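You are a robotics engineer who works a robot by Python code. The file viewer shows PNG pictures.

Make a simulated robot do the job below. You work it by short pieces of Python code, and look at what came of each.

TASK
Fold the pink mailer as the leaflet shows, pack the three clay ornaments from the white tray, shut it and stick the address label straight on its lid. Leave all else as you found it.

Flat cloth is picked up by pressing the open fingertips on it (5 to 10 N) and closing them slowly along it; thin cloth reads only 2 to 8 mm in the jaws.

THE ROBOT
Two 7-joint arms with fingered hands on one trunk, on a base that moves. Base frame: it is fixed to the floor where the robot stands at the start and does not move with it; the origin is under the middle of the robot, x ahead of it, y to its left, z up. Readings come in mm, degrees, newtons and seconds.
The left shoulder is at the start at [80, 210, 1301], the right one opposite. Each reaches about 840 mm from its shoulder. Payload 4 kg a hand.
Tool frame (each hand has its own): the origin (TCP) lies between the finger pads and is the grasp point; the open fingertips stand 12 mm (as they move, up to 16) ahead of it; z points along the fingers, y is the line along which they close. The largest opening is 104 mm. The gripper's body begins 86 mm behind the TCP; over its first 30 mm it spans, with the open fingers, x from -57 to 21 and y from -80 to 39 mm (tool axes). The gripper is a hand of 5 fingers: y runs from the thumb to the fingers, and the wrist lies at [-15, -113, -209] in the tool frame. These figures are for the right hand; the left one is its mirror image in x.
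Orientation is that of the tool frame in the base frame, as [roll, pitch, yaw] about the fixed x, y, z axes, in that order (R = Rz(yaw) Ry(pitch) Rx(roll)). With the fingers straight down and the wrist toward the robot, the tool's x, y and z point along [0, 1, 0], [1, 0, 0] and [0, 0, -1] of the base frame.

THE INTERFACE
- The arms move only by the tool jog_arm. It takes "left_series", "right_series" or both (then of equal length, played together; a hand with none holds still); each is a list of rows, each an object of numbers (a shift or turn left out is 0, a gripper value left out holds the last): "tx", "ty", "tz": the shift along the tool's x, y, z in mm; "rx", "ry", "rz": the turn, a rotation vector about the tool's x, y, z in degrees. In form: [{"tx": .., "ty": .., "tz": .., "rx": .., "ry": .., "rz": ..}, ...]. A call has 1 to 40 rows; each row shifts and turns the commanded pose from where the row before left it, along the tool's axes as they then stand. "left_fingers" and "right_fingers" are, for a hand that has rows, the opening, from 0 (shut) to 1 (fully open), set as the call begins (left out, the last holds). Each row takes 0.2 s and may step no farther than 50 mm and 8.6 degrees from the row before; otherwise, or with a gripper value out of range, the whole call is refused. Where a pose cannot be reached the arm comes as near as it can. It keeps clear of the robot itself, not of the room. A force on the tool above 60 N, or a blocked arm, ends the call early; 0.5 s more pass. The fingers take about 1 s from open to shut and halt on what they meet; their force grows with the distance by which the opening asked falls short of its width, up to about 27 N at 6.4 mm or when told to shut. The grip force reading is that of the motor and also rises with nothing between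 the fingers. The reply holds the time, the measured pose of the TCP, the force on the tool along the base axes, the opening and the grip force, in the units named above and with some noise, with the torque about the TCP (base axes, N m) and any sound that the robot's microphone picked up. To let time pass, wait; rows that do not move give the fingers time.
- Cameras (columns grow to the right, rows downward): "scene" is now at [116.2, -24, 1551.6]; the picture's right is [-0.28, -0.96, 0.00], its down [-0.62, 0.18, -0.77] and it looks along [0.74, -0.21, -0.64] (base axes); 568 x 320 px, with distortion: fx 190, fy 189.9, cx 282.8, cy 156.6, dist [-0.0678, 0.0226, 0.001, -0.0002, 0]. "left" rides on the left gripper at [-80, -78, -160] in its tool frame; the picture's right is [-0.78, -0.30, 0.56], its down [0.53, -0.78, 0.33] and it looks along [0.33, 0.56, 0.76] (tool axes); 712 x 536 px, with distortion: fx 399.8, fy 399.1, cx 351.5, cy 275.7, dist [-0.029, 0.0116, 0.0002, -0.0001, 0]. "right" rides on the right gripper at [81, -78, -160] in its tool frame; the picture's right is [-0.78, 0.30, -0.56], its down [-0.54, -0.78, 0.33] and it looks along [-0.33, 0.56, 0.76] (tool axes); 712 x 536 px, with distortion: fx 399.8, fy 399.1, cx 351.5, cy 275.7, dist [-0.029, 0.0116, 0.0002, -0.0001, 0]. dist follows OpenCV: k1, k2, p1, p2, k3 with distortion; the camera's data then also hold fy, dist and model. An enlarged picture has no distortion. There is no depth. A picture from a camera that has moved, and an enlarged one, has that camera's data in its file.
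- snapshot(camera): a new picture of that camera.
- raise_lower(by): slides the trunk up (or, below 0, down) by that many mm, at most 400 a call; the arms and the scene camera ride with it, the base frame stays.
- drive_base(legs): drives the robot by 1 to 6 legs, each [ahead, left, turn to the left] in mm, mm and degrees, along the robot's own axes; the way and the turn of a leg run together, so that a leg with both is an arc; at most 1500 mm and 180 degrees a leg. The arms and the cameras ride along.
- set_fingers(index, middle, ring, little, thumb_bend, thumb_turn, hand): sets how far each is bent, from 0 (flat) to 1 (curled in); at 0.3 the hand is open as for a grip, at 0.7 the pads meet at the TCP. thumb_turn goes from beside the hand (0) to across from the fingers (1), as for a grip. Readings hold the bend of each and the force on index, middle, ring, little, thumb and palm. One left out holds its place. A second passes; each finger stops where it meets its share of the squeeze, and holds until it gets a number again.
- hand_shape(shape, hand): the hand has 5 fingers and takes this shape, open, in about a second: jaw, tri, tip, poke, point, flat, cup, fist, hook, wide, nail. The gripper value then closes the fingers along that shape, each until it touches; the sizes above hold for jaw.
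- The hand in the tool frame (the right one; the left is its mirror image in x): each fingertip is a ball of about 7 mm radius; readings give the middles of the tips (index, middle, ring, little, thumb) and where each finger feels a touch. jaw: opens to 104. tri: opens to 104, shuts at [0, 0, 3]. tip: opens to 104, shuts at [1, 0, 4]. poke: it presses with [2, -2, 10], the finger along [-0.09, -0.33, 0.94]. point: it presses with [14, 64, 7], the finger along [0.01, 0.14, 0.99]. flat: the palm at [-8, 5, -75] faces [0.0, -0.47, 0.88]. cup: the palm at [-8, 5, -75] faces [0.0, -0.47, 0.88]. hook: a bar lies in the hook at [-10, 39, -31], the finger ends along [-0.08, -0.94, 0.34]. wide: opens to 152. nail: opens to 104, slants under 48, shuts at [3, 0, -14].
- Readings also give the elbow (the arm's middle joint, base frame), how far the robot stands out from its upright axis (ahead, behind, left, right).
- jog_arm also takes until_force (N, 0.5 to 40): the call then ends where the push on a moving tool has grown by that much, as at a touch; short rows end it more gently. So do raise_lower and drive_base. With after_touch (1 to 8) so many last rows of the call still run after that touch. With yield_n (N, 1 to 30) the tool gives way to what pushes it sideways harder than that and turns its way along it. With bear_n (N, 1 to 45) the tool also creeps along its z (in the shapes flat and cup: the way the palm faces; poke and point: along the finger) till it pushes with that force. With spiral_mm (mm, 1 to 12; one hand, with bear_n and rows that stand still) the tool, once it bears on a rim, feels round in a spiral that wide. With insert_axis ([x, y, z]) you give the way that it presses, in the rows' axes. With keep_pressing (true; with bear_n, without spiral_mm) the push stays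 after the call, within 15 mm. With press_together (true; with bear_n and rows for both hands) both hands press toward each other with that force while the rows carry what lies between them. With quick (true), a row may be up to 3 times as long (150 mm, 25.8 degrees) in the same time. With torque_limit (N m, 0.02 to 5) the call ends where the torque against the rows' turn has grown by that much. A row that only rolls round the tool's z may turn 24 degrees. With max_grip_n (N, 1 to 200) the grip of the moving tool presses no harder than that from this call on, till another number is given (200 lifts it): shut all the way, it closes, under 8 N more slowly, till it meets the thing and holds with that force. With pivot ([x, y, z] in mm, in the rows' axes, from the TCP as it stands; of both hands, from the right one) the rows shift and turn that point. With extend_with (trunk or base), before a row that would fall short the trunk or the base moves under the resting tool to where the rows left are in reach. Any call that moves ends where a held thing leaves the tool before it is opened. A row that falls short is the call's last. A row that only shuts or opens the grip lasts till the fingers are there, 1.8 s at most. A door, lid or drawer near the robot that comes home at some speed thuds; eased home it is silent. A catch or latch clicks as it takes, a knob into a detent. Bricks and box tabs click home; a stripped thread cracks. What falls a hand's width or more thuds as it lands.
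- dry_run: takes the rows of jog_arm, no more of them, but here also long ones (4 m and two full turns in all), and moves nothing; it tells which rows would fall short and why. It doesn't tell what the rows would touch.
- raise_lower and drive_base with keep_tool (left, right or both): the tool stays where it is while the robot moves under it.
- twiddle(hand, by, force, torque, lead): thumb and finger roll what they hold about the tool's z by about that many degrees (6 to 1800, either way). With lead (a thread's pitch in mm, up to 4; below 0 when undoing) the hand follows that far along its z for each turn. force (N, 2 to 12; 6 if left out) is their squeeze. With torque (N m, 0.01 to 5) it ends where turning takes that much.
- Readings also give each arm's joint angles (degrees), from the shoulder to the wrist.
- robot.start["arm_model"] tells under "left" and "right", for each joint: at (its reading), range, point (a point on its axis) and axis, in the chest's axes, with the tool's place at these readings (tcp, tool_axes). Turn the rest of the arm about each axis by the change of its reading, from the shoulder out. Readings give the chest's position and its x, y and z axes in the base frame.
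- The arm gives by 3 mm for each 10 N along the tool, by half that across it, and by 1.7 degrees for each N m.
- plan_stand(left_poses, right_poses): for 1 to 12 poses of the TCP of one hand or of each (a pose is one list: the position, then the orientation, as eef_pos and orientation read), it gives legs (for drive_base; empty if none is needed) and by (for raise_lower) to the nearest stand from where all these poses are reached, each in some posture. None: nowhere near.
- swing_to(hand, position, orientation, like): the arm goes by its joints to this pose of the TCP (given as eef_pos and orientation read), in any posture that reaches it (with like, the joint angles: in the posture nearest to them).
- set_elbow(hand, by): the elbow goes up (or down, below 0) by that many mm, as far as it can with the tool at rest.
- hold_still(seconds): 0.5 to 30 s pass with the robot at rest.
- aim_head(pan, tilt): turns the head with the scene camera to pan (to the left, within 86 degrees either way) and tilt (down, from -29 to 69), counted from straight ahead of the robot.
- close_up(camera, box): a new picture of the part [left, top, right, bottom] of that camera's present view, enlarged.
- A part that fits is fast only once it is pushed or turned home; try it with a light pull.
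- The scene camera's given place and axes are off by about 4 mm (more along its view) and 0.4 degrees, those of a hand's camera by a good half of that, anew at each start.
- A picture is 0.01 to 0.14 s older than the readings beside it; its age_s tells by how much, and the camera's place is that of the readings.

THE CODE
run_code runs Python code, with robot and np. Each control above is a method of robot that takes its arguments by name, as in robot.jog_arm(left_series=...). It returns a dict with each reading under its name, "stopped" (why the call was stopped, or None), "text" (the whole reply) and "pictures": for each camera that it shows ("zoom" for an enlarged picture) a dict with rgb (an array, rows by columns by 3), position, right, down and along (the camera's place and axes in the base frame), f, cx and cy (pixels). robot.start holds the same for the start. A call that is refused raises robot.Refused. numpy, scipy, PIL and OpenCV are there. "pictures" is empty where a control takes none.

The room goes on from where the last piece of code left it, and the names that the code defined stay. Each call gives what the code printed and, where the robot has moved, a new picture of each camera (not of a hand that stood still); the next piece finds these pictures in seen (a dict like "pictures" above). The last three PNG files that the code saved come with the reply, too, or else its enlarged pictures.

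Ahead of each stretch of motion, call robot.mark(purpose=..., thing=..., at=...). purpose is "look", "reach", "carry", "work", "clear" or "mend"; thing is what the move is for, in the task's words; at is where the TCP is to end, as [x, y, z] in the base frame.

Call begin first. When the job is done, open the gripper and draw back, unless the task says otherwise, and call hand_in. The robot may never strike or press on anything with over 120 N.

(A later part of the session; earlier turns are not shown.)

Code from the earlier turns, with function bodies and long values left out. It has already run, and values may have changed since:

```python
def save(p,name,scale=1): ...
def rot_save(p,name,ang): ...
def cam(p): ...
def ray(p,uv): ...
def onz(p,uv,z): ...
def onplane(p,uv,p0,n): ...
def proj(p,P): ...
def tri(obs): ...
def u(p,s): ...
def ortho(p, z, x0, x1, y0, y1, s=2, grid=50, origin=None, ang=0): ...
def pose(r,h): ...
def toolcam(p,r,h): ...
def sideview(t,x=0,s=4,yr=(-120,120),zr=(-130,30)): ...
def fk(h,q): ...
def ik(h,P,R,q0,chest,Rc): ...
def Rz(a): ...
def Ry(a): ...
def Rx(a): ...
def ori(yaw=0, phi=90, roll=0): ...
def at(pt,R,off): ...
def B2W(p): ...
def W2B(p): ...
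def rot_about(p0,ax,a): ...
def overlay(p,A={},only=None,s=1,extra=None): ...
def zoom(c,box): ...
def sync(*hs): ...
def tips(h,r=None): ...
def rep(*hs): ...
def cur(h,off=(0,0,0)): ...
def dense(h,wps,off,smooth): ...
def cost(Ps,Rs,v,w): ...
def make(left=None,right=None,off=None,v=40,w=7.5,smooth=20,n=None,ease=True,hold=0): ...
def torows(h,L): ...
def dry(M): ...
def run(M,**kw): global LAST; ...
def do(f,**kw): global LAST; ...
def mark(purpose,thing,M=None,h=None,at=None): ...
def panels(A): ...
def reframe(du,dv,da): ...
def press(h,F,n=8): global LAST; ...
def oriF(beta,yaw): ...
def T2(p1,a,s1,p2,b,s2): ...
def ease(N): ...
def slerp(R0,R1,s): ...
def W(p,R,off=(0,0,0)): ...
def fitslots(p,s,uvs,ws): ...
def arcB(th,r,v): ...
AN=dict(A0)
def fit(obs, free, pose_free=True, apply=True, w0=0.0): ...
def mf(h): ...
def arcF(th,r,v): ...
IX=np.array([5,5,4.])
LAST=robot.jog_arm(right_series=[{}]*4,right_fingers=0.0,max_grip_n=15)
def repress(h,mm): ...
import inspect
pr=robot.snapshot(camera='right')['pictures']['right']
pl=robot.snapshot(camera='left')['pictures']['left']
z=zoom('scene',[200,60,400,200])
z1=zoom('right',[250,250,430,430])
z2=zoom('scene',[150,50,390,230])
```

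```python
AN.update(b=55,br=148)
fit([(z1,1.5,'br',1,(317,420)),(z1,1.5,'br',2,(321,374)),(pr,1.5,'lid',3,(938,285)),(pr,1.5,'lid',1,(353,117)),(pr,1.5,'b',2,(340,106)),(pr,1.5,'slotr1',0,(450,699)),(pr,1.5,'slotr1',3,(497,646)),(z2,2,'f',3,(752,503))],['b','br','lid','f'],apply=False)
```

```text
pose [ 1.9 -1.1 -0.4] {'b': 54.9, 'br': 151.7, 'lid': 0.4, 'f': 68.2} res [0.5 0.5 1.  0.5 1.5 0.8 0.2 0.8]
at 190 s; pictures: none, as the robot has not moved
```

```python
fit([(z1,1.5,'br',1,(317,420)),(z1,1.5,'br',2,(321,374)),(pr,1.5,'lid',3,(938,285)),(pr,1.5,'lid',1,(353,117)),(pr,1.5,'b',2,(340,106)),(pr,1.5,'slotr1',0,(450,699)),(pr,1.5,'slotr1',3,(497,646)),(z2,2,'f',3,(752,503))],['b','br','lid','f'],pose_free=False)
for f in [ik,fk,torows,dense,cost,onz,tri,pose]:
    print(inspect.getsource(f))
am=robot.start['arm_model']['right'];print(am)
print(LAST['text'])
```

```text
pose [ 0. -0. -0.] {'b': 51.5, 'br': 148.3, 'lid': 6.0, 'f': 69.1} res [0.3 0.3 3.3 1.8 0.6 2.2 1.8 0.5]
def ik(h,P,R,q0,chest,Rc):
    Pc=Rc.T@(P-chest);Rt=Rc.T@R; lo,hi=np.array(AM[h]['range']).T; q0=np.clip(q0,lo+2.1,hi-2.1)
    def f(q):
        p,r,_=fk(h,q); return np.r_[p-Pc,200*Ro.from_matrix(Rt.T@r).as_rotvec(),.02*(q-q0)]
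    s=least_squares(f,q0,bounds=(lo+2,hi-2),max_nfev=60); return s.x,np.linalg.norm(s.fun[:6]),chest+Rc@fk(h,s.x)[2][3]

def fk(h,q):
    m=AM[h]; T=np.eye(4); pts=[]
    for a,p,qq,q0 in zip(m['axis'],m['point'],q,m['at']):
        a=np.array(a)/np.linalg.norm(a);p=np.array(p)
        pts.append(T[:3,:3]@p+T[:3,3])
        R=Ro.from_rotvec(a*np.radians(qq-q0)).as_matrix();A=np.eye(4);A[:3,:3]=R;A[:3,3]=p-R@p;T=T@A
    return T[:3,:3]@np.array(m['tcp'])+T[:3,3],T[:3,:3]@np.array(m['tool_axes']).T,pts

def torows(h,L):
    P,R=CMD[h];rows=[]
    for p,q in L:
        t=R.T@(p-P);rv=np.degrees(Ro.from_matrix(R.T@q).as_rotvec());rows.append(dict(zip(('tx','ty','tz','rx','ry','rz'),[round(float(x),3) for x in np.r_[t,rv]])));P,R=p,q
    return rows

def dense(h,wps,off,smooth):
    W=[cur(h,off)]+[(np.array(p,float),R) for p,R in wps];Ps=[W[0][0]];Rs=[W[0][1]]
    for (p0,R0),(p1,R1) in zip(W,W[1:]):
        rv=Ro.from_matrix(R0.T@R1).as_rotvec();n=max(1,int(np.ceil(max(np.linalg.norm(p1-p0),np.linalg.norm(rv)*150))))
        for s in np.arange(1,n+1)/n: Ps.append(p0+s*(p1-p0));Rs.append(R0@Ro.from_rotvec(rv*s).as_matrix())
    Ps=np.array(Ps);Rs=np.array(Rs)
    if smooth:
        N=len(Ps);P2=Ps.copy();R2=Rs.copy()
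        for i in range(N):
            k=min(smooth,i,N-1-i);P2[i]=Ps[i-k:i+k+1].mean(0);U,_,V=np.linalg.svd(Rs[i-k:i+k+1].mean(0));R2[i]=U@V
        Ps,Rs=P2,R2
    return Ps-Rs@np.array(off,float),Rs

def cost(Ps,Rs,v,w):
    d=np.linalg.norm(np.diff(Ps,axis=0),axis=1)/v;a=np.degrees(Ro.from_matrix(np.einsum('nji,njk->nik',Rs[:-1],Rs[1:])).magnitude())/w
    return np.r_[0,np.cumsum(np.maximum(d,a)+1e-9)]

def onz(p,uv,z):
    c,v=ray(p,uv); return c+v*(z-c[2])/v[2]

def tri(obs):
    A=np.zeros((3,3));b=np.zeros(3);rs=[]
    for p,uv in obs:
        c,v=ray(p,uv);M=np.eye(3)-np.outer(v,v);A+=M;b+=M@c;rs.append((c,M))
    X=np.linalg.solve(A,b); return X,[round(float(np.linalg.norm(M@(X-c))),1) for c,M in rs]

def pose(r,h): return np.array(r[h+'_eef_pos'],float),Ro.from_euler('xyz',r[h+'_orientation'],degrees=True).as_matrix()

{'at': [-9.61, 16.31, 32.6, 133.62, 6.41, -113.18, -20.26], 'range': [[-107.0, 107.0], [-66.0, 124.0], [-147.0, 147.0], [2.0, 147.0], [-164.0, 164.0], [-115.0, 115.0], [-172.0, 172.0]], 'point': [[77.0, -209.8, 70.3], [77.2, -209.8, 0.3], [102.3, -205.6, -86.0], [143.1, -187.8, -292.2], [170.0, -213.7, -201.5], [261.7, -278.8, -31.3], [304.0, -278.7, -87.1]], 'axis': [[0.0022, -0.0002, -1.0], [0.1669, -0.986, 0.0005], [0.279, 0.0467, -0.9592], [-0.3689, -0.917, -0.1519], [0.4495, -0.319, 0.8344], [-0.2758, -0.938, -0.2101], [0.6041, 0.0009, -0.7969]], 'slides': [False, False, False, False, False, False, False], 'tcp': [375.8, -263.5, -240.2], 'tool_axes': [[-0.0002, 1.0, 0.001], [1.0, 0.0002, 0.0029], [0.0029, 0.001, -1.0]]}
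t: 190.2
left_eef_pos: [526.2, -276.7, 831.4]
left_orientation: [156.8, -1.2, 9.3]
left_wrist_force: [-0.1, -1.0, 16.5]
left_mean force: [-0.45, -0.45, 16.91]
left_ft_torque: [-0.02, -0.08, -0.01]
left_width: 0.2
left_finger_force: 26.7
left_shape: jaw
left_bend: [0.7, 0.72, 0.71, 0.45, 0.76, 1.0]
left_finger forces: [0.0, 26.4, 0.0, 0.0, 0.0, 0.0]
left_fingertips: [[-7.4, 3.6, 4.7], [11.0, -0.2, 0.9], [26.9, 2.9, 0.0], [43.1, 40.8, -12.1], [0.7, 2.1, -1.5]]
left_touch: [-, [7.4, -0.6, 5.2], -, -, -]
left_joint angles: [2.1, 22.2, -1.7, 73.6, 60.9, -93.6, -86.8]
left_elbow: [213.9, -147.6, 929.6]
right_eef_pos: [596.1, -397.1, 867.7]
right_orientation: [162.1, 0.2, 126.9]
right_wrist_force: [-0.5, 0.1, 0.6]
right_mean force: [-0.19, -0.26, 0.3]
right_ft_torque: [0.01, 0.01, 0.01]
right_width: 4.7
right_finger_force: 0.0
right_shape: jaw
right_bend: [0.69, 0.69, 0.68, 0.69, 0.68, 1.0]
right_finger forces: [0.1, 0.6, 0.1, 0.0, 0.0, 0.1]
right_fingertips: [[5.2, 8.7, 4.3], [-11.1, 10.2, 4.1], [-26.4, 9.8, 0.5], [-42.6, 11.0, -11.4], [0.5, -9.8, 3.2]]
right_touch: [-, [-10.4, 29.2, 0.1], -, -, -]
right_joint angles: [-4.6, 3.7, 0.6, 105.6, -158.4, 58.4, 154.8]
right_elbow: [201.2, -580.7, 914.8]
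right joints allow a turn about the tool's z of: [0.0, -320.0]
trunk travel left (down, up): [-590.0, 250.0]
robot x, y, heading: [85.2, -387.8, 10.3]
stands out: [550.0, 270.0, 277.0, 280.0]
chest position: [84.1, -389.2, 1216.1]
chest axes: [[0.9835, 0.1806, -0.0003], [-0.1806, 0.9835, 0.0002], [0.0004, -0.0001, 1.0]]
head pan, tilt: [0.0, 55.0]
at 190 s; pictures: none, as the robot has not moved
```

```python
def simq(h,L,q=None,every=1,chest=None,show=True):
    q=np.array(LAST[h+'_joint angles']) if q is None else np.array(q,float);ch=np.array(LAST['chest position']) if chest is None else chest;Rc=np.array(LAST['chest axes']).T
    for i,(P,R) in enumerate(L):
        q,e,el=ik(h,P,R,q,ch,Rc)
        if show and (i%every==0 or i==len(L)-1): print(i,W2B(P).round(0),np.round(q).astype(int).tolist(),'e %.1f'%e,'elbow',W2B(el).round(0))
    return q
def side(sg,s,be,d,uu,n=0):
    # point on the inner panel (d from its hinge, n off its outer face); sg=-1 right, +1 left
    e=lambda a:np.array([0,sg*np.cos(np.radians(a)),np.sin(np.radians(a))])
    return np.array([uu,sg*112.1,1.0])+69.2*e(s)+6.06*e(s+be/2)+d*e(s+be)+n*e(s+be-90)
def pinchpose(sg,s,be,h=45,ph=10,d=52,uu=-55):
    return side(sg,s,be,d,uu),Rx(sg*(s+be))@ori(-sg*h,ph)
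for h_,ph in((45,10),(30,15),(55,15)):
    p0,R0=pinchpose(-1,0,0,h_,ph)
    wp=[((38,-77,41)-ori(40,68)@IX,ori(40,68)),((24,-98,36)-ori(48,62)@IX,ori(48,62)),((18,-160,45),ori(48,55)),((-70,-280,60),ori(h_,35)),(p0-R0@[0,0,45],R0),(p0,R0)]
    wp+=[pinchpose(-1,s,be,h_,ph) for s,be in((15,0),(30,0),(45,0),(60,0),(70,15),(78,35),(82,55),(85,75))]
    M=make(right=wp,v=60,w=15,smooth=0);print(h_,ph);simq('right',M['right'],every=2)
```

```text
45 10
0 [ 41. -82.  43.] [-1, 2, 4, 105, -145, 60, 139] e 0.0 elbow [-375. -208.   93.]
2 [  14. -166.   46.] [13, 0, 18, 96, -109, 78, 101] e 0.0 elbow [-382. -200.   93.]
4 [ -54. -258.   57.] [26, -1, 32, 88, -92, 100, 87] e 0.0 elbow [-382. -191.   94.]
6 [ -84. -272.   16.] [92, 5, -31, 54, -73, 113, 65] e 0.1 elbow [-376. -218.   93.]
8 [ -55. -235.   31.] [87, 0, -31, 68, -78, 106, 61] e 0.0 elbow [-378. -192.   93.]
10 [ -55. -206.   86.] [85, -9, -30, 103, -99, 103, 65] e 0.0 elbow [-385. -146.  100.]
12 [ -55. -161.  117.] [75, -16, -39, 128, -128, 96, 67] e 0.0 elbow [-409. -121.  109.]
14 [ -55. -123.  123.] [-93, -26, 70, 136, -162, 78, 117] e 0.3 elbow [-370. -348.  127.]
16 [-55. -91. 115.] [-105, -33, 74, 134, -162, 84, 111] e 72.0 elbow [-331. -375.  145.]
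18 [-55. -70.  97.] [-105, -37, 71, 132, -162, 85, 98] e 141.2 elbow [-326. -390.  157.]
19 [-55. -66.  93.] [-105, -38, 70, 131, -162, 85, 95] e 156.0 elbow [-324. -393.  160.]
30 15
0 [ 40. -82.  43.] [-1, 2, 4, 105, -144, 60, 139] e 0.0 elbow [-376. -208.   93.]
2 [  10. -170.   46.] [13, -1, 18, 97, -108, 77, 100] e 0.0 elbow [-390. -198.   94.]
4 [ -59. -265.   58.] [26, -13, 29, 95, -84, 84, 84] e 0.0 elbow [-438. -168.  104.]
6 [ -76. -252.    8.] [29, -10, 26, 65, -63, 97, 57] e 0.0 elbow [-425. -171.  101.]
8 [ -55. -228.   51.] [27, -16, 21, 90, -73, 84, 53] e 0.0 elbow [-457. -161.  111.]
10 [ -55. -188.  102.] [24, -25, 13, 119, -95, 69, 53] e 0.0 elbow [-502. -154.  131.]
12 [ -55. -145.  122.] [19, -30, -8, 135, -140, 55, 63] e 0.0 elbow [-527. -167.  143.]
14 [ -55. -107.  123.] [63, -64, -44, 133, -162, 45, 6] e 22.8 elbow [-518.   22.  274.]
16 [-55. -79. 107.] [55, -64, -47, 114, -162, 3, -20] e 49.8 elbow [-548.   -1.  274.]
18 [-55. -66.  93.] [57, -60, -65, 103, -109, -34, -91] e 0.0 elbow [-539.   -9.  250.]
55 15
0 [ 40. -82.  43.] [-1, 2, 4, 105, -144, 60, 139] e 0.0 elbow [-376. -208.   93.]
2 [  10. -170.   46.] [14, 1, 18, 96, -108, 80, 100] e 0.0 elbow [-380. -200.   93.]
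4 [ -59. -265.   58.] [31, 7, 31, 80, -96, 112, 86] e 0.0 elbow [-343. -209.   94.]
6 [ -69. -259.    8.] [80, 13, -32, 46, -70, 113, 63] e 0.0 elbow [-364. -261.   97.]
8 [ -55. -228.   51.] [83, 3, -32, 81, -88, 106, 71] e 0.0 elbow [-377. -209.   93.]
10 [ -55. -188.  102.] [78, -3, -36, 114, -111, 101, 80] e 0.0 elbow [-386. -182.   95.]
12 [ -55. -145.  122.] [61, 1, -53, 132, -148, 96, 95] e 0.0 elbow [-382. -214.   93.]
14 [ -55. -107.  123.] [38, 42, -84, 126, -162, 105, 142] e 0.0 elbow [-213. -337.  169.]
16 [-55. -79. 107.] [6, 71, -102, 104, -138, 113, 169] e 0.0 elbow [ -82. -242.  302.]
18 [-55. -66.  93.] [-11, 77, -115, 87, -124, 113, 170] e 0.0 elbow [ -76. -155.  335.]
at 190 s; pictures: none, as the robot has not moved
```

```python
M=make(right=[((42,-78,56),ori(34,72)),((31,-100,79),ori(36,72)),((28,-120,96),ori(36,72))],off={'right':IX},v=16,smooth=12)
simq('right',M['right'],every=3)
mark('clear','pink mailer: right back ear',M);run(M);rep('left')
```

```text
0 [ 48. -79.  50.] [-4, 4, 1, 106, -156, 60, 152] e 0.0 elbow [-366. -208.   93.]
3 [  31. -104.   78.] [1, 5, 5, 111, -148, 71, 144] e 0.0 elbow [-362. -207.   93.]
6 [  26. -128.   98.] [4, 7, 7, 114, -145, 77, 142] e 0.0 elbow [-351. -206.   93.]
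t 192.0 stopped None ["right joints allow a turn about the tool's z of: [20.0, -310.0]"]
  right tcp [  26.2 -127.9   98.3] err [ 0.1 -0.3  0. ] 0.0 F [ 0.5 -0.1 -0.4] w 4.4 ff [0.1, 0.0, 0.1, 0.0, 0.0, 0.0] q [4, 6, 7, 114, -145, 78, 142]
    idx [  29.7 -117.2   96.9] mid [  41.6 -130.4   97.6] thumb [  19.2 -132.3   92.2]
t 192.0 stopped None ["right joints allow a turn about the tool's z of: [20.0, -310.0]"]
  left tcp [-3.6 54.1  8.4] err [0.2 0.1 6.7] 0.6 F [ 0.  -0.6 17.2] w 0.2 ff [0.0, 26.7, 0.0, 0.1, 0.0, 0.0] q [2, 22, -2, 74, 61, -94, -87]
    idx [-10.7  48.6   5.3] mid [ 7.4 54.4  7.7] thumb [-2.9 52.8 10.6]
at 192 s; pictures: scene, right
```

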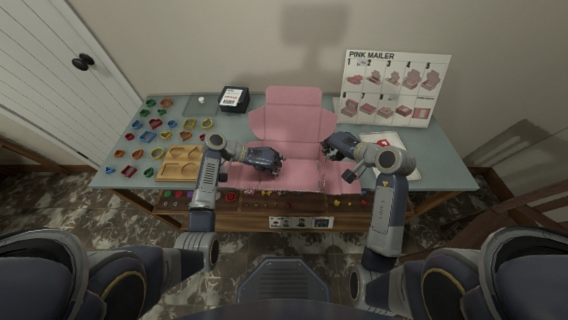

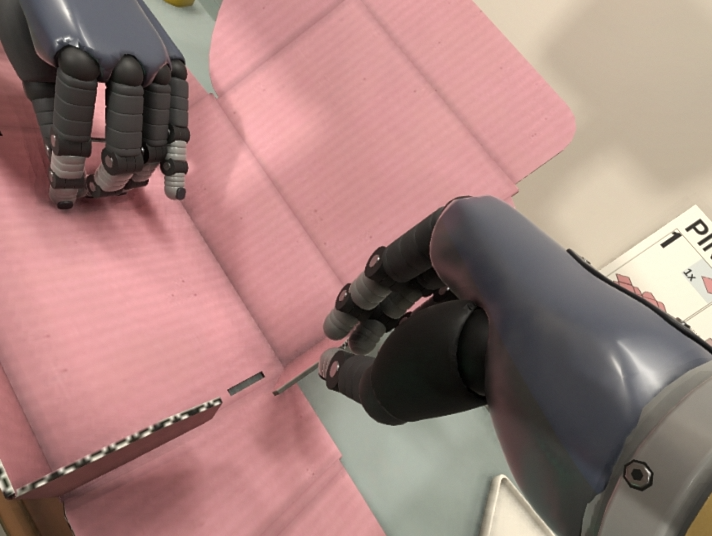

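```python
pr=seen['right'];z1=zoom('right',[180,300,380,440]);save(z1,'a.png',1.5)
z2=zoom('scene',[220,90,380,200]);save(z2,'b.png',2)
save(overlay(pr,dict(b=57,br=80,lid=0),s=1.5),'c.png')
```

```text
at 192 s; pictures: a.png, b.png, c.png
```

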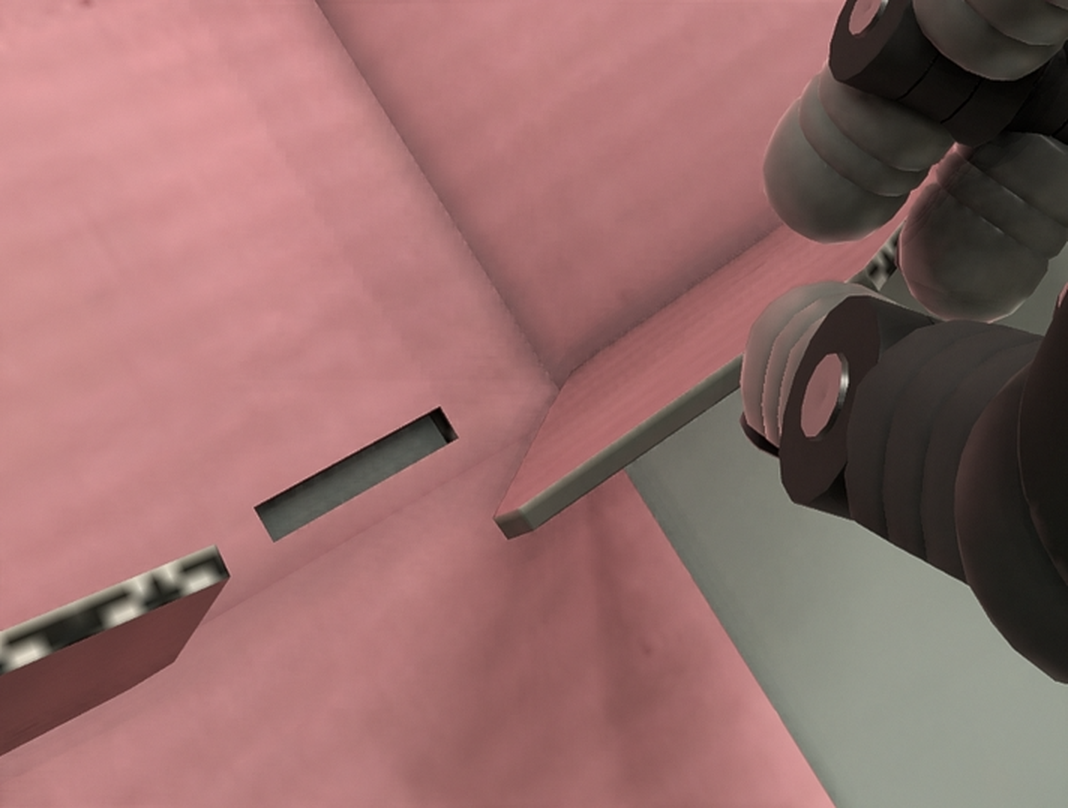

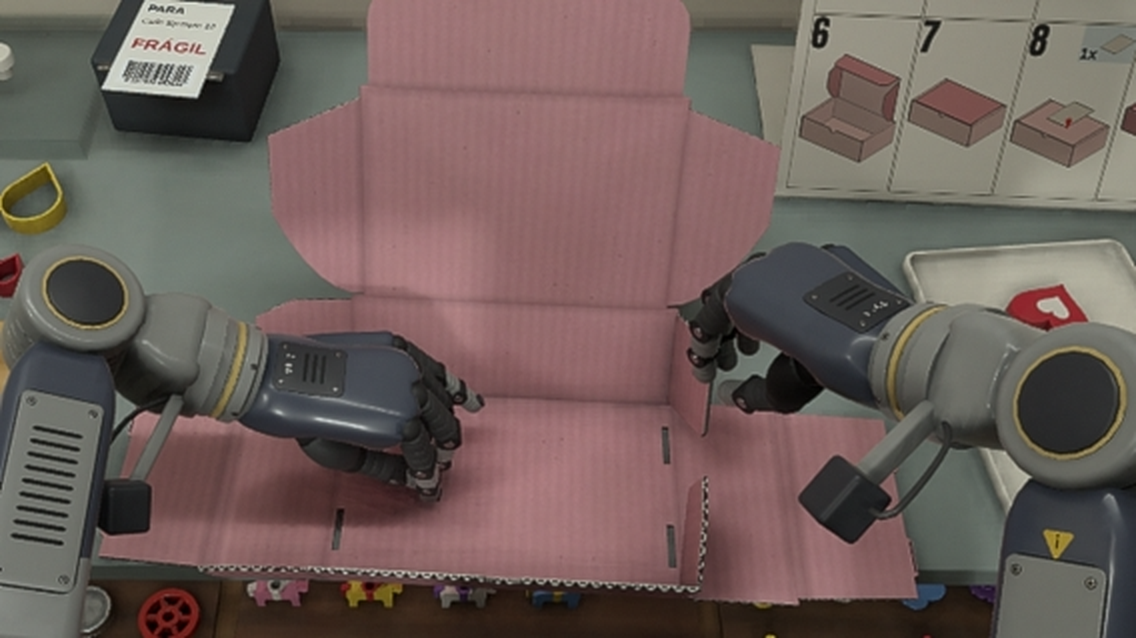

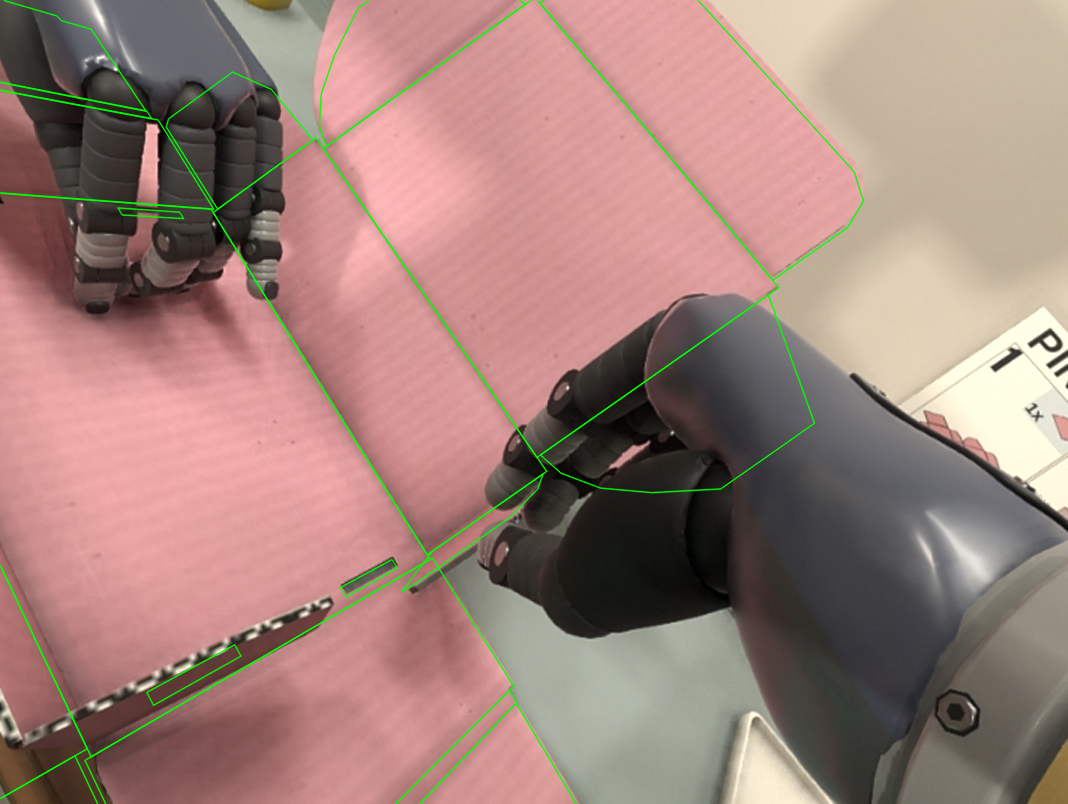

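```python
AN.update(b=57,br=80,lid=0)
obs=[(z1,1.5,'br',1,(502,526)),(z1,1.5,'br',2,(526,520)),(z1,1.5,'fr',3,(222,562)),(z1,1.5,'slotr1',0,(255,507)),(z1,1.5,'slotr1',3,(440,407)),(z1,1.5,'slotr1',2,(458,438)),(pr,1.5,'lid',3,(778,289)),(pr,1.5,'lid',1,(328,149)),(pr,1.5,'f',3,(12,740)),(z2,2,'br',2,(704,433)),(z2,2,'fr',3,(707,478))]
fit(obs,['b','br','lid','f','fr'])
Pn=panels(AN);print(Pn['br'],Pn['fr'])
save(overlay(pr,s=1.5),'c.png')
```

```text
pose [ 2.   1.  -0.3] {'b': 55.1, 'br': 76.7, 'lid': 2.0, 'f': 68.7, 'fr': 82.5} res [1.2 1.  1.9 0.4 0.2 0.3 0.4 0.8 0.2 2.4 2.3]
[[  72.9 -109.6    4. ]
 [  22.6 -124.1   39.2]
 [  21.8 -124.9   44.1]
 [  47.5 -124.9   80.9]
 [  74.5 -119.2   77.5]
 [ 109.7 -109.6   56.6]] [[ -72.3 -109.6    4.3]
 [ -14.  -117.8   27.1]
 [ -12.  -118.3   31.7]
 [ -28.4 -118.3   73.5]
 [ -55.8 -115.    76.4]
 [ -95.6 -109.6   64.1]]
at 192 s; pictures: c.png
```

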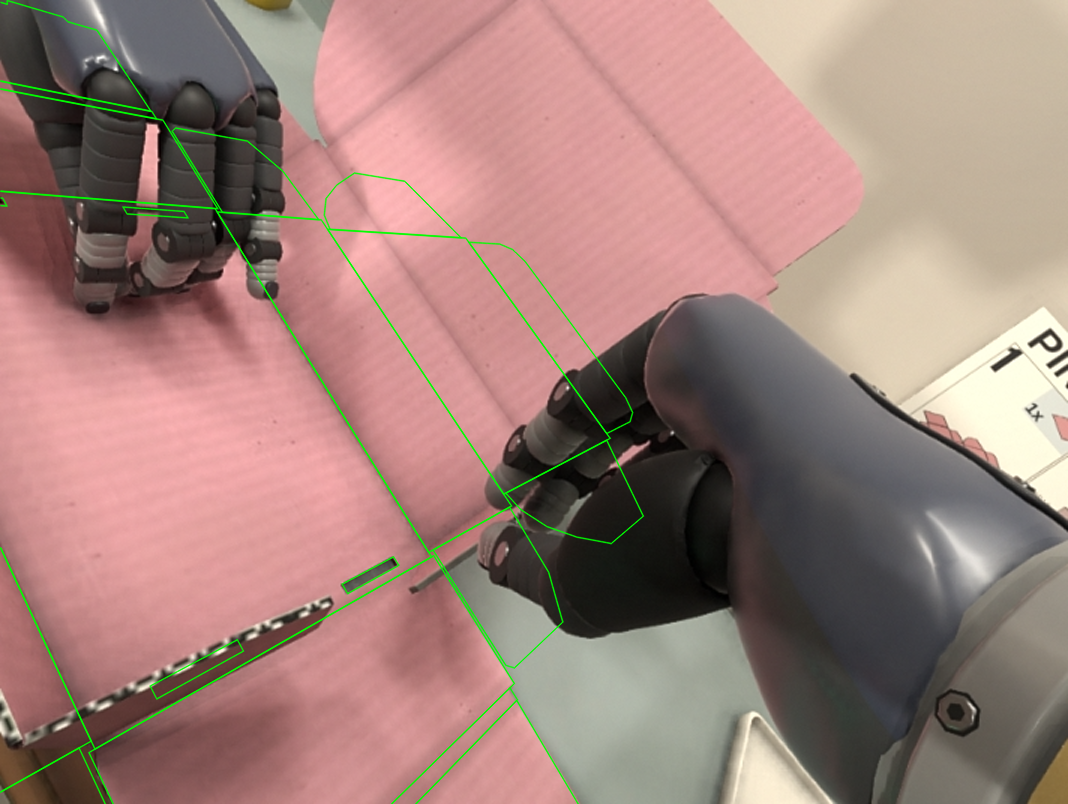

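```python
G=np.array([-2.5,26,7.5])
def earpt(k,th,t=0.3,up=0):
    A={**AN,k[0]:th};P=panels(A)[k];p=P[3]*(1-t)+P[4]*t;e=P[4]-P[3];n=np.cross(e,[0,1,0]);n=n/np.linalg.norm(n)*np.sign(n[2]);return p+up*n
Rg=ori(36,72)
wp=[(earpt('br',55.1,up=14),Rg)]+[(earpt('br',th,up=4.5),Rg) for th in(55,62,70,78,85,89)]
print(np.round([w[0] for w in wp]))
M=make(right=wp,off={'right':G},v=11,smooth=4)
simq('right',M['right'],every=3)
mark('work','pink mailer: back wall',M);run(M,right_fingers=0.35);rep('left')
```

```text
[[  57. -123.   94.]
 [  56. -123.   84.]
 [  46. -123.   82.]
 [  35. -123.   78.]
 [  25. -123.   72.]
 [  17. -123.   66.]
 [  13. -123.   62.]]
0 [  29. -132.   96.] [4, 7, 8, 113, -145, 77, 141] e 0.0 elbow [-349. -209.   93.]
3 [  18. -137.   79.] [5, 3, 8, 113, -143, 75, 139] e 0.0 elbow [-370. -209.   93.]
6 [  -8. -137.   64.] [5, -4, 8, 116, -142, 72, 136] e 0.0 elbow [-405. -208.   95.]
7 [ -11. -137.   61.] [5, -4, 8, 116, -142, 71, 136] e 0.0 elbow [-410. -208.   96.]
t 194.1 stopped None ["right joints allow a turn about the tool's z of: [20.0, -300.0]"]
  right tcp [ -10.3 -135.8   61.6] err [0.6 1.3 0.7] 0.2 F [-1.4  0.5  0.2] w 37.6 ff [0.0, 1.1, 0.1, 0.1, 0.1, 0.0] q [5, -5, 8, 117, -142, 71, 136]
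    idx [   6.4 -115.9   64.8] mid [  17.7 -131.6   66.8] thumb [ -29.3 -150.    50.9]
t 194.1 stopped None ["right joints allow a turn about the tool's z of: [20.0, -300.0]"]
  left tcp [-5.9 53.1  8.4] err [0.2 0.1 6.7] 0.6 F [-0.5  0.6 16.8] w 0.2 ff [0.0, 26.4, 0.0, 0.0, 0.1, 0.1] q [2, 22, -2, 74, 61, -94, -87]
    idx [-13.   47.6   5.3] mid [ 5.1 53.4  7.7] thumb [-5.2 51.7 10.6]
at 194 s; pictures: scene, right
```

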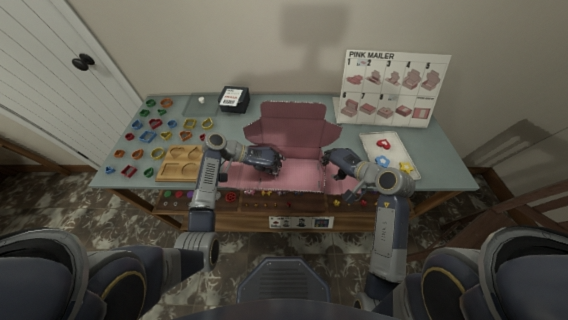

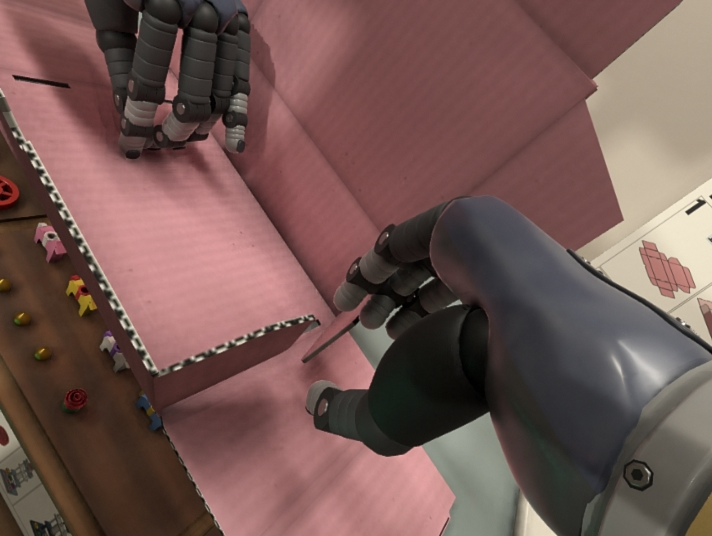

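```python
pr=seen['right'];z1=zoom('right',[260,270,420,390]);save(z1,'a.png',1.5)
z2=zoom('scene',[220,90,380,200]);save(z2,'b.png',2)
save(overlay(pr,{**AN,'b':85},s=1.5),'c.png')
```

```text
at 194 s; pictures: a.png, b.png, c.png
```

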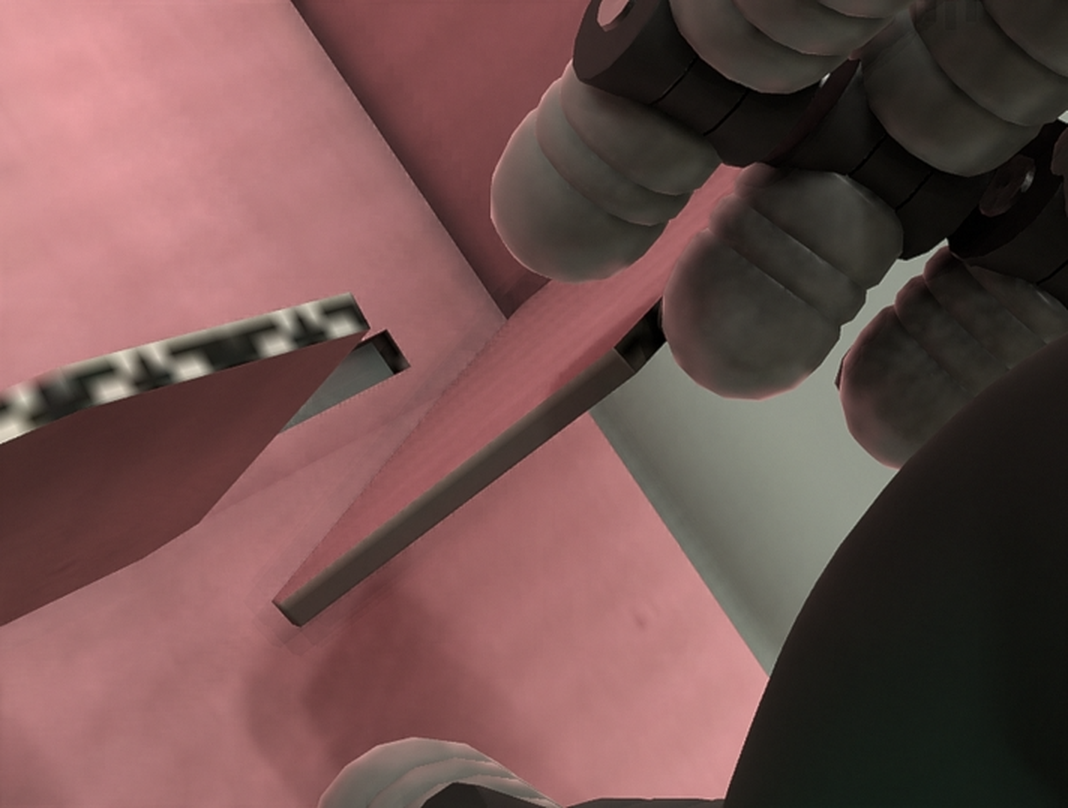

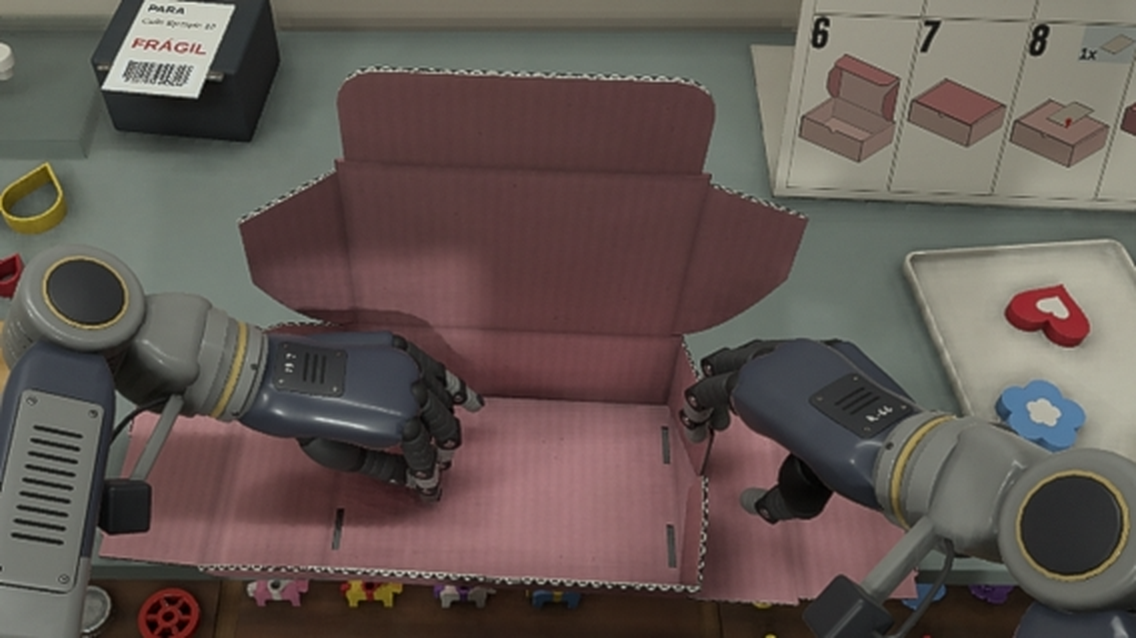

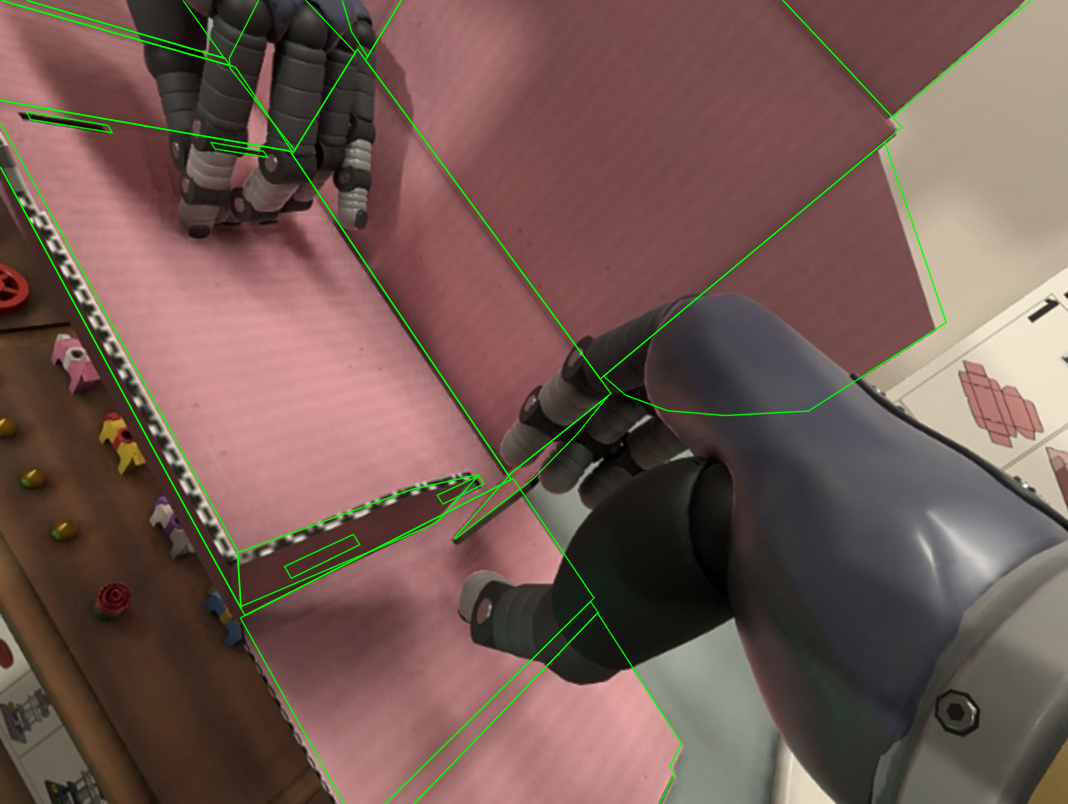

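```python
wp=[(earpt('br',th,up=2),Rg) for th in(92,)]+[(earpt('br',th,up=5),Rg) for th in(85,78,70)]+[((25,-122,92),Rg),(earpt('fr',68.7,up=18),Rg)]
print(np.round([w[0] for w in wp]))
M=make(right=wp,off={'right':G},v=13,smooth=2)
simq('right',M['right'],every=4)
mark('reach','pink mailer: front wall',M);run(M)
```

```text
[[  11. -123.   57.]
 [  17. -123.   66.]
 [  25. -123.   72.]
 [  35. -123.   78.]
 [  25. -122.   92.]
 [ -35. -117.   92.]]
0 [ -11. -137.   59.] [5, -4, 8, 116, -141, 71, 136] e 0.0 elbow [-410. -208.   95.]
4 [  -4. -135.   91.] [5, 1, 8, 118, -143, 77, 140] e 0.0 elbow [-384. -208.   92.]
8 [ -53. -132.   91.] [5, -10, 8, 127, -142, 75, 140] e 0.0 elbow [-438. -207.  100.]
9 [ -58. -131.   91.] [5, -11, 8, 128, -142, 75, 140] e 0.0 elbow [-444. -207.  101.]
t 196.4 stopped None ["right joints allow a turn about the tool's z of: [20.0, -60.0]"]
  right tcp [ -57.8 -129.1   90.4] err [ 0.3  2.1 -1. ] 0.3 F [ 0.1 -0.2  0.8] w 37.9 ff [0.0, 0.0, 0.1, 0.1, 0.1, 0.1] q [5, -12, 8, 128, -142, 75, 140]
    idx [ -41.2 -109.1   93.5] mid [ -30.8 -122.9   94.8] thumb [ -76.8 -143.3   79.7]
at 196 s; pictures: scene, right
```

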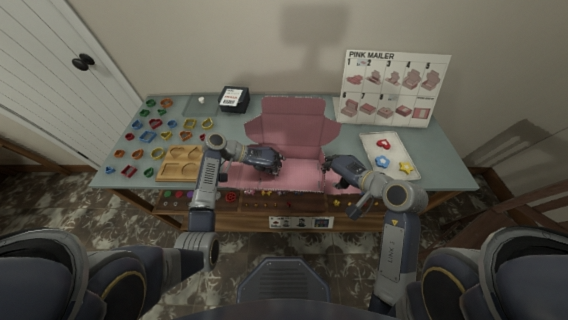

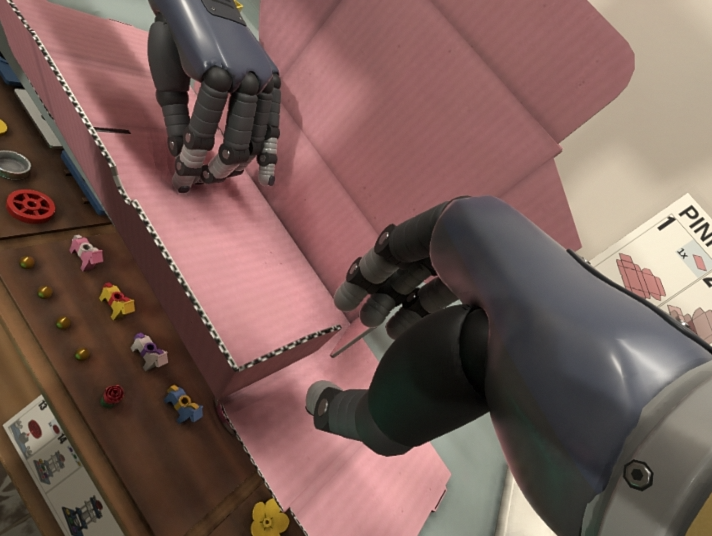

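```python
pr=seen['right'];z1=zoom('right',[210,290,400,430]);save(z1,'a.png',1.5)
z2=zoom('scene',[220,90,380,200]);save(z2,'b.png',2)
save(overlay(pr,{**AN,'b':75},s=1.5),'c.png')
```

```text
at 196 s; pictures: a.png, b.png, c.png
```

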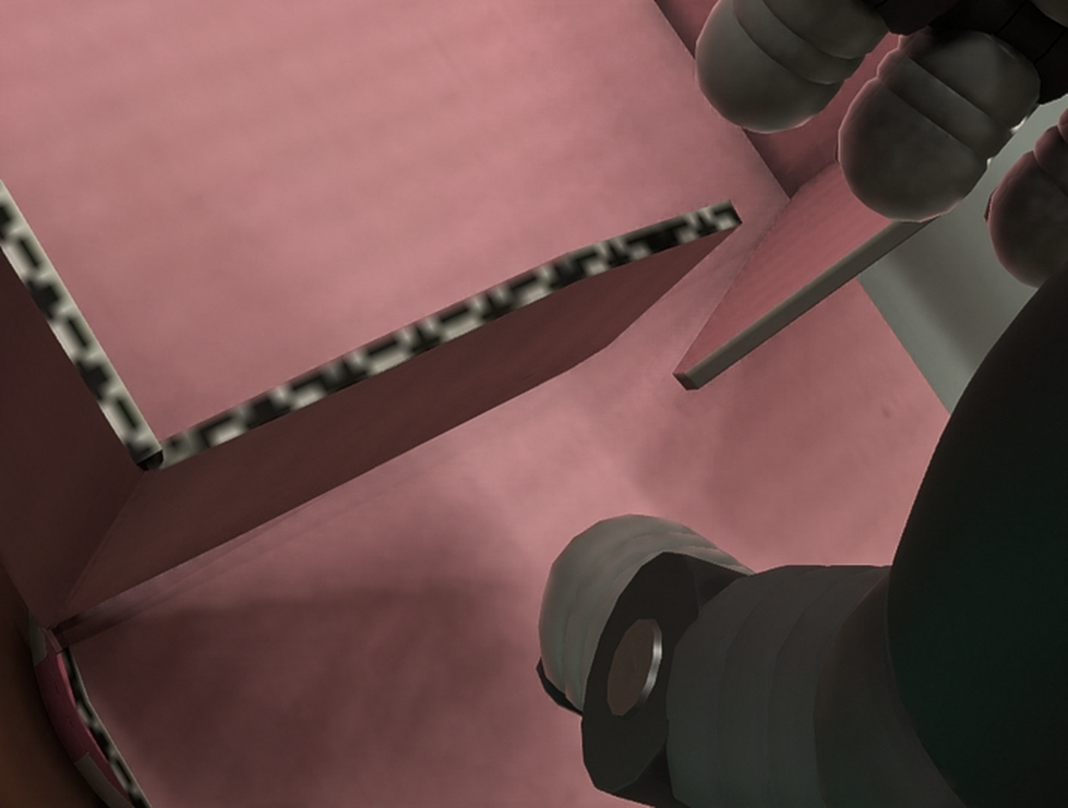

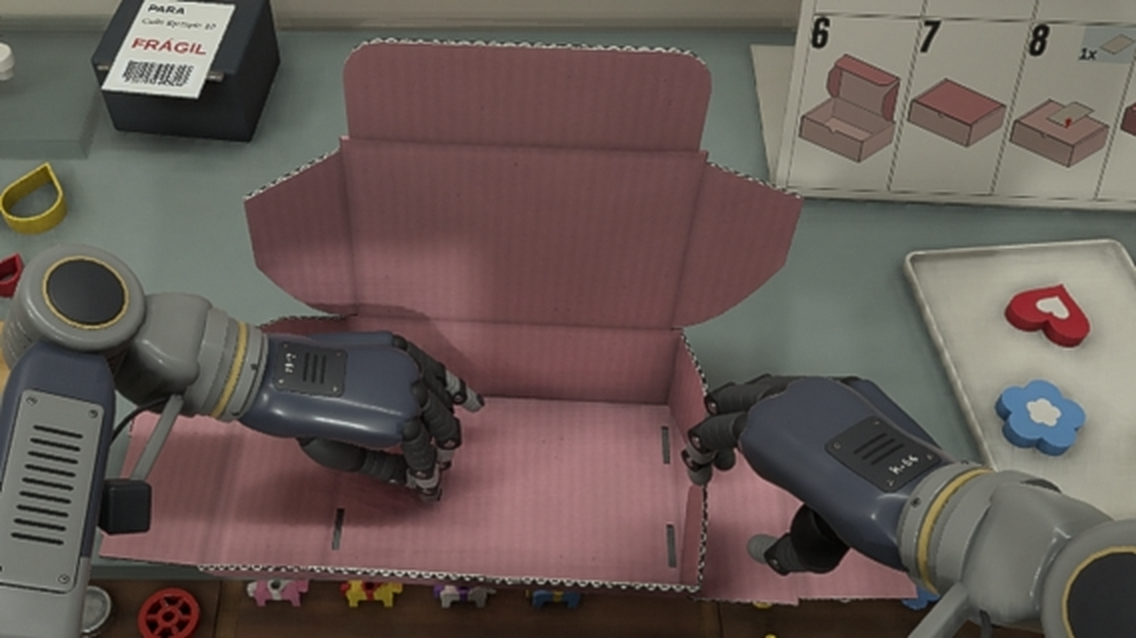

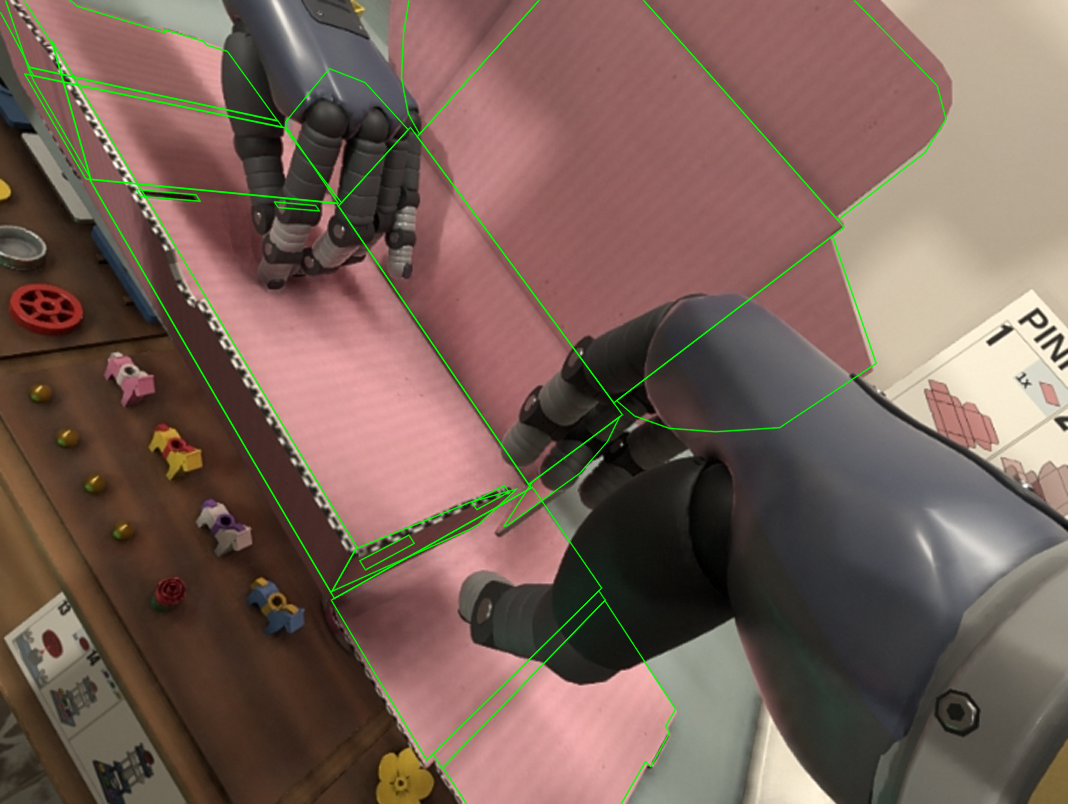

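```python
AN.update(b=76)
obs=[(z1,1.5,'br',1,(683,382)),(z1,1.5,'fr',3,(735,213)),(z1,1.5,'f',3,(152,460)),(pr,1.5,'lid',3,(842,227)),(pr,1.5,'wr',5,(872,370)),(z2,2,'lid',2,(342,137)),(z2,2,'lid',3,(707,151)),(z2,2,'slotr1',0,(664,462)),(z2,2,'slotl-1',0,(344,509))]
fit(obs,['b','br','lid','f','fr','wr'],apply=False)
fit(obs,['b','br','lid','f','fr','wr'],pose_free=False)
def dryw(wp,h='right',off=None,v=120,w=20):
    M=make(**{h:wp},off=off,v=v,w=w,smooth=0,ease=False);return dry(M)
for h_,ph in((45,20),(40,25)):
    p0,R0=pinchpose(-1,0,0,h_,ph)
    wp=[((-60,-150,95),Rg),((-85,-260,60),ori(h_,38)),(p0-R0@[0,0,35],R0),(p0,R0)]
    wp+=[pinchpose(-1,s,be,h_,ph) for s,be in((15,0),(30,0),(40,10),(45,30),(48,50),(50,60))]
    dryw(wp);M=make(right=wp,v=60,w=15,smooth=0);simq('right',M['right'],every=2)
```

```text
pose [-0.2 -2.5  0.1] {'b': 80.2, 'br': 77.3, 'lid': 1.6, 'f': 67.0, 'fr': 85.1, 'wr': -10.5} res [0.1 1.7 0.7 3.3 4.  1.1 0.5 3.1 0.7]
pose [-0. -0. -0.] {'b': 79.8, 'br': 75.1, 'lid': 2.3, 'f': 67.1, 'fr': 82.8, 'wr': 2.5} res [0.5 1.5 2.2 3.7 4.1 1.8 2.6 5.  1.8]
DRY {'right': 9} right hand would fall short: row 9 (row 9: joint 5 at its end (1 is at the shoulder); short by 23.0 mm and 21.0 degrees; another posture of the arm reaches the last pose; with extend_with the robot looks for a place from which the rows are in reach)
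right fingertips at the last pose, as now bent (base frame): [[503.0, -457.0, 912.0], [514.0, -450.0, 923.0], [522.0, -443.0, 935.0], [525.0, -431.0, 951.0], [498.0, -496.0, 945.0]]
0 [ -62. -161.   92.] [10, -12, 15, 126, -130, 77, 130] e 0.0 elbow [-450. -198.  103.]
2 [ -84. -254.   62.] [26, -7, 34, 94, -90, 100, 88] e 0.0 elbow [-410. -182.   96.]
4 [ -55. -239.    4.] [25, 0, 32, 63, -80, 104, 64] e 0.0 elbow [-377. -196.   92.]
6 [ -55. -221.   66.] [21, -9, 27, 100, -92, 91, 70] e 0.0 elbow [-427. -183.   99.]
8 [ -55. -191.   97.] [13, -14, 19, 125, -119, 81, 76] e 0.0 elbow [-455. -190.  105.]
10 [ -55. -160.  108.] [-90, -42, 65, 135, -162, 68, 134] e 2.4 elbow [-372. -420.  176.]
12 [ -55. -140.  109.] [-105, -43, 73, 134, -162, 81, 130] e 39.0 elbow [-319. -414.  176.]
DRY {'right': 9} right hand would fall short: row 8, 9 (row 8: joint 5 at its end (1 is at the shoulder); short by 10.0 mm and 9.0 degrees; another posture of the arm reaches the last pose; with extend_with the robot looks for a place from which the rows are in reach)
right fingertips at the last pose, as now bent (base frame): [[505.0, -458.0, 912.0], [516.0, -451.0, 923.0], [523.0, -444.0, 937.0], [524.0, -430.0, 952.0], [496.0, -495.0, 946.0]]
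0 [ -62. -160.   92.] [9, -13, 14, 127, -131, 77, 130] e 0.0 elbow [-451. -198.  103.]
2 [ -83. -253.   62.] [26, -11, 32, 97, -87, 93, 88] e 0.0 elbow [-433. -173.  101.]
4 [ -55. -238.   12.] [24, -7, 28, 76, -79, 93, 66] e 0.0 elbow [-415. -183.   97.]
6 [ -55. -218.   70.] [21, -15, 23, 108, -95, 81, 70] e 0.0 elbow [-458. -174.  108.]
8 [ -55. -190.   98.] [14, -20, 12, 130, -128, 69, 77] e 0.0 elbow [-487. -186.  117.]
10 [ -55. -159.  109.] [83, -64, -44, 136, -162, 65, 15] e 24.4 elbow [-433.   57.  274.]
12 [ -55. -140.  109.] [67, -64, -42, 130, -162, 39, 7] e 46.5 elbow [-506.   28.  274.]
at 196 s; pictures: scene
```

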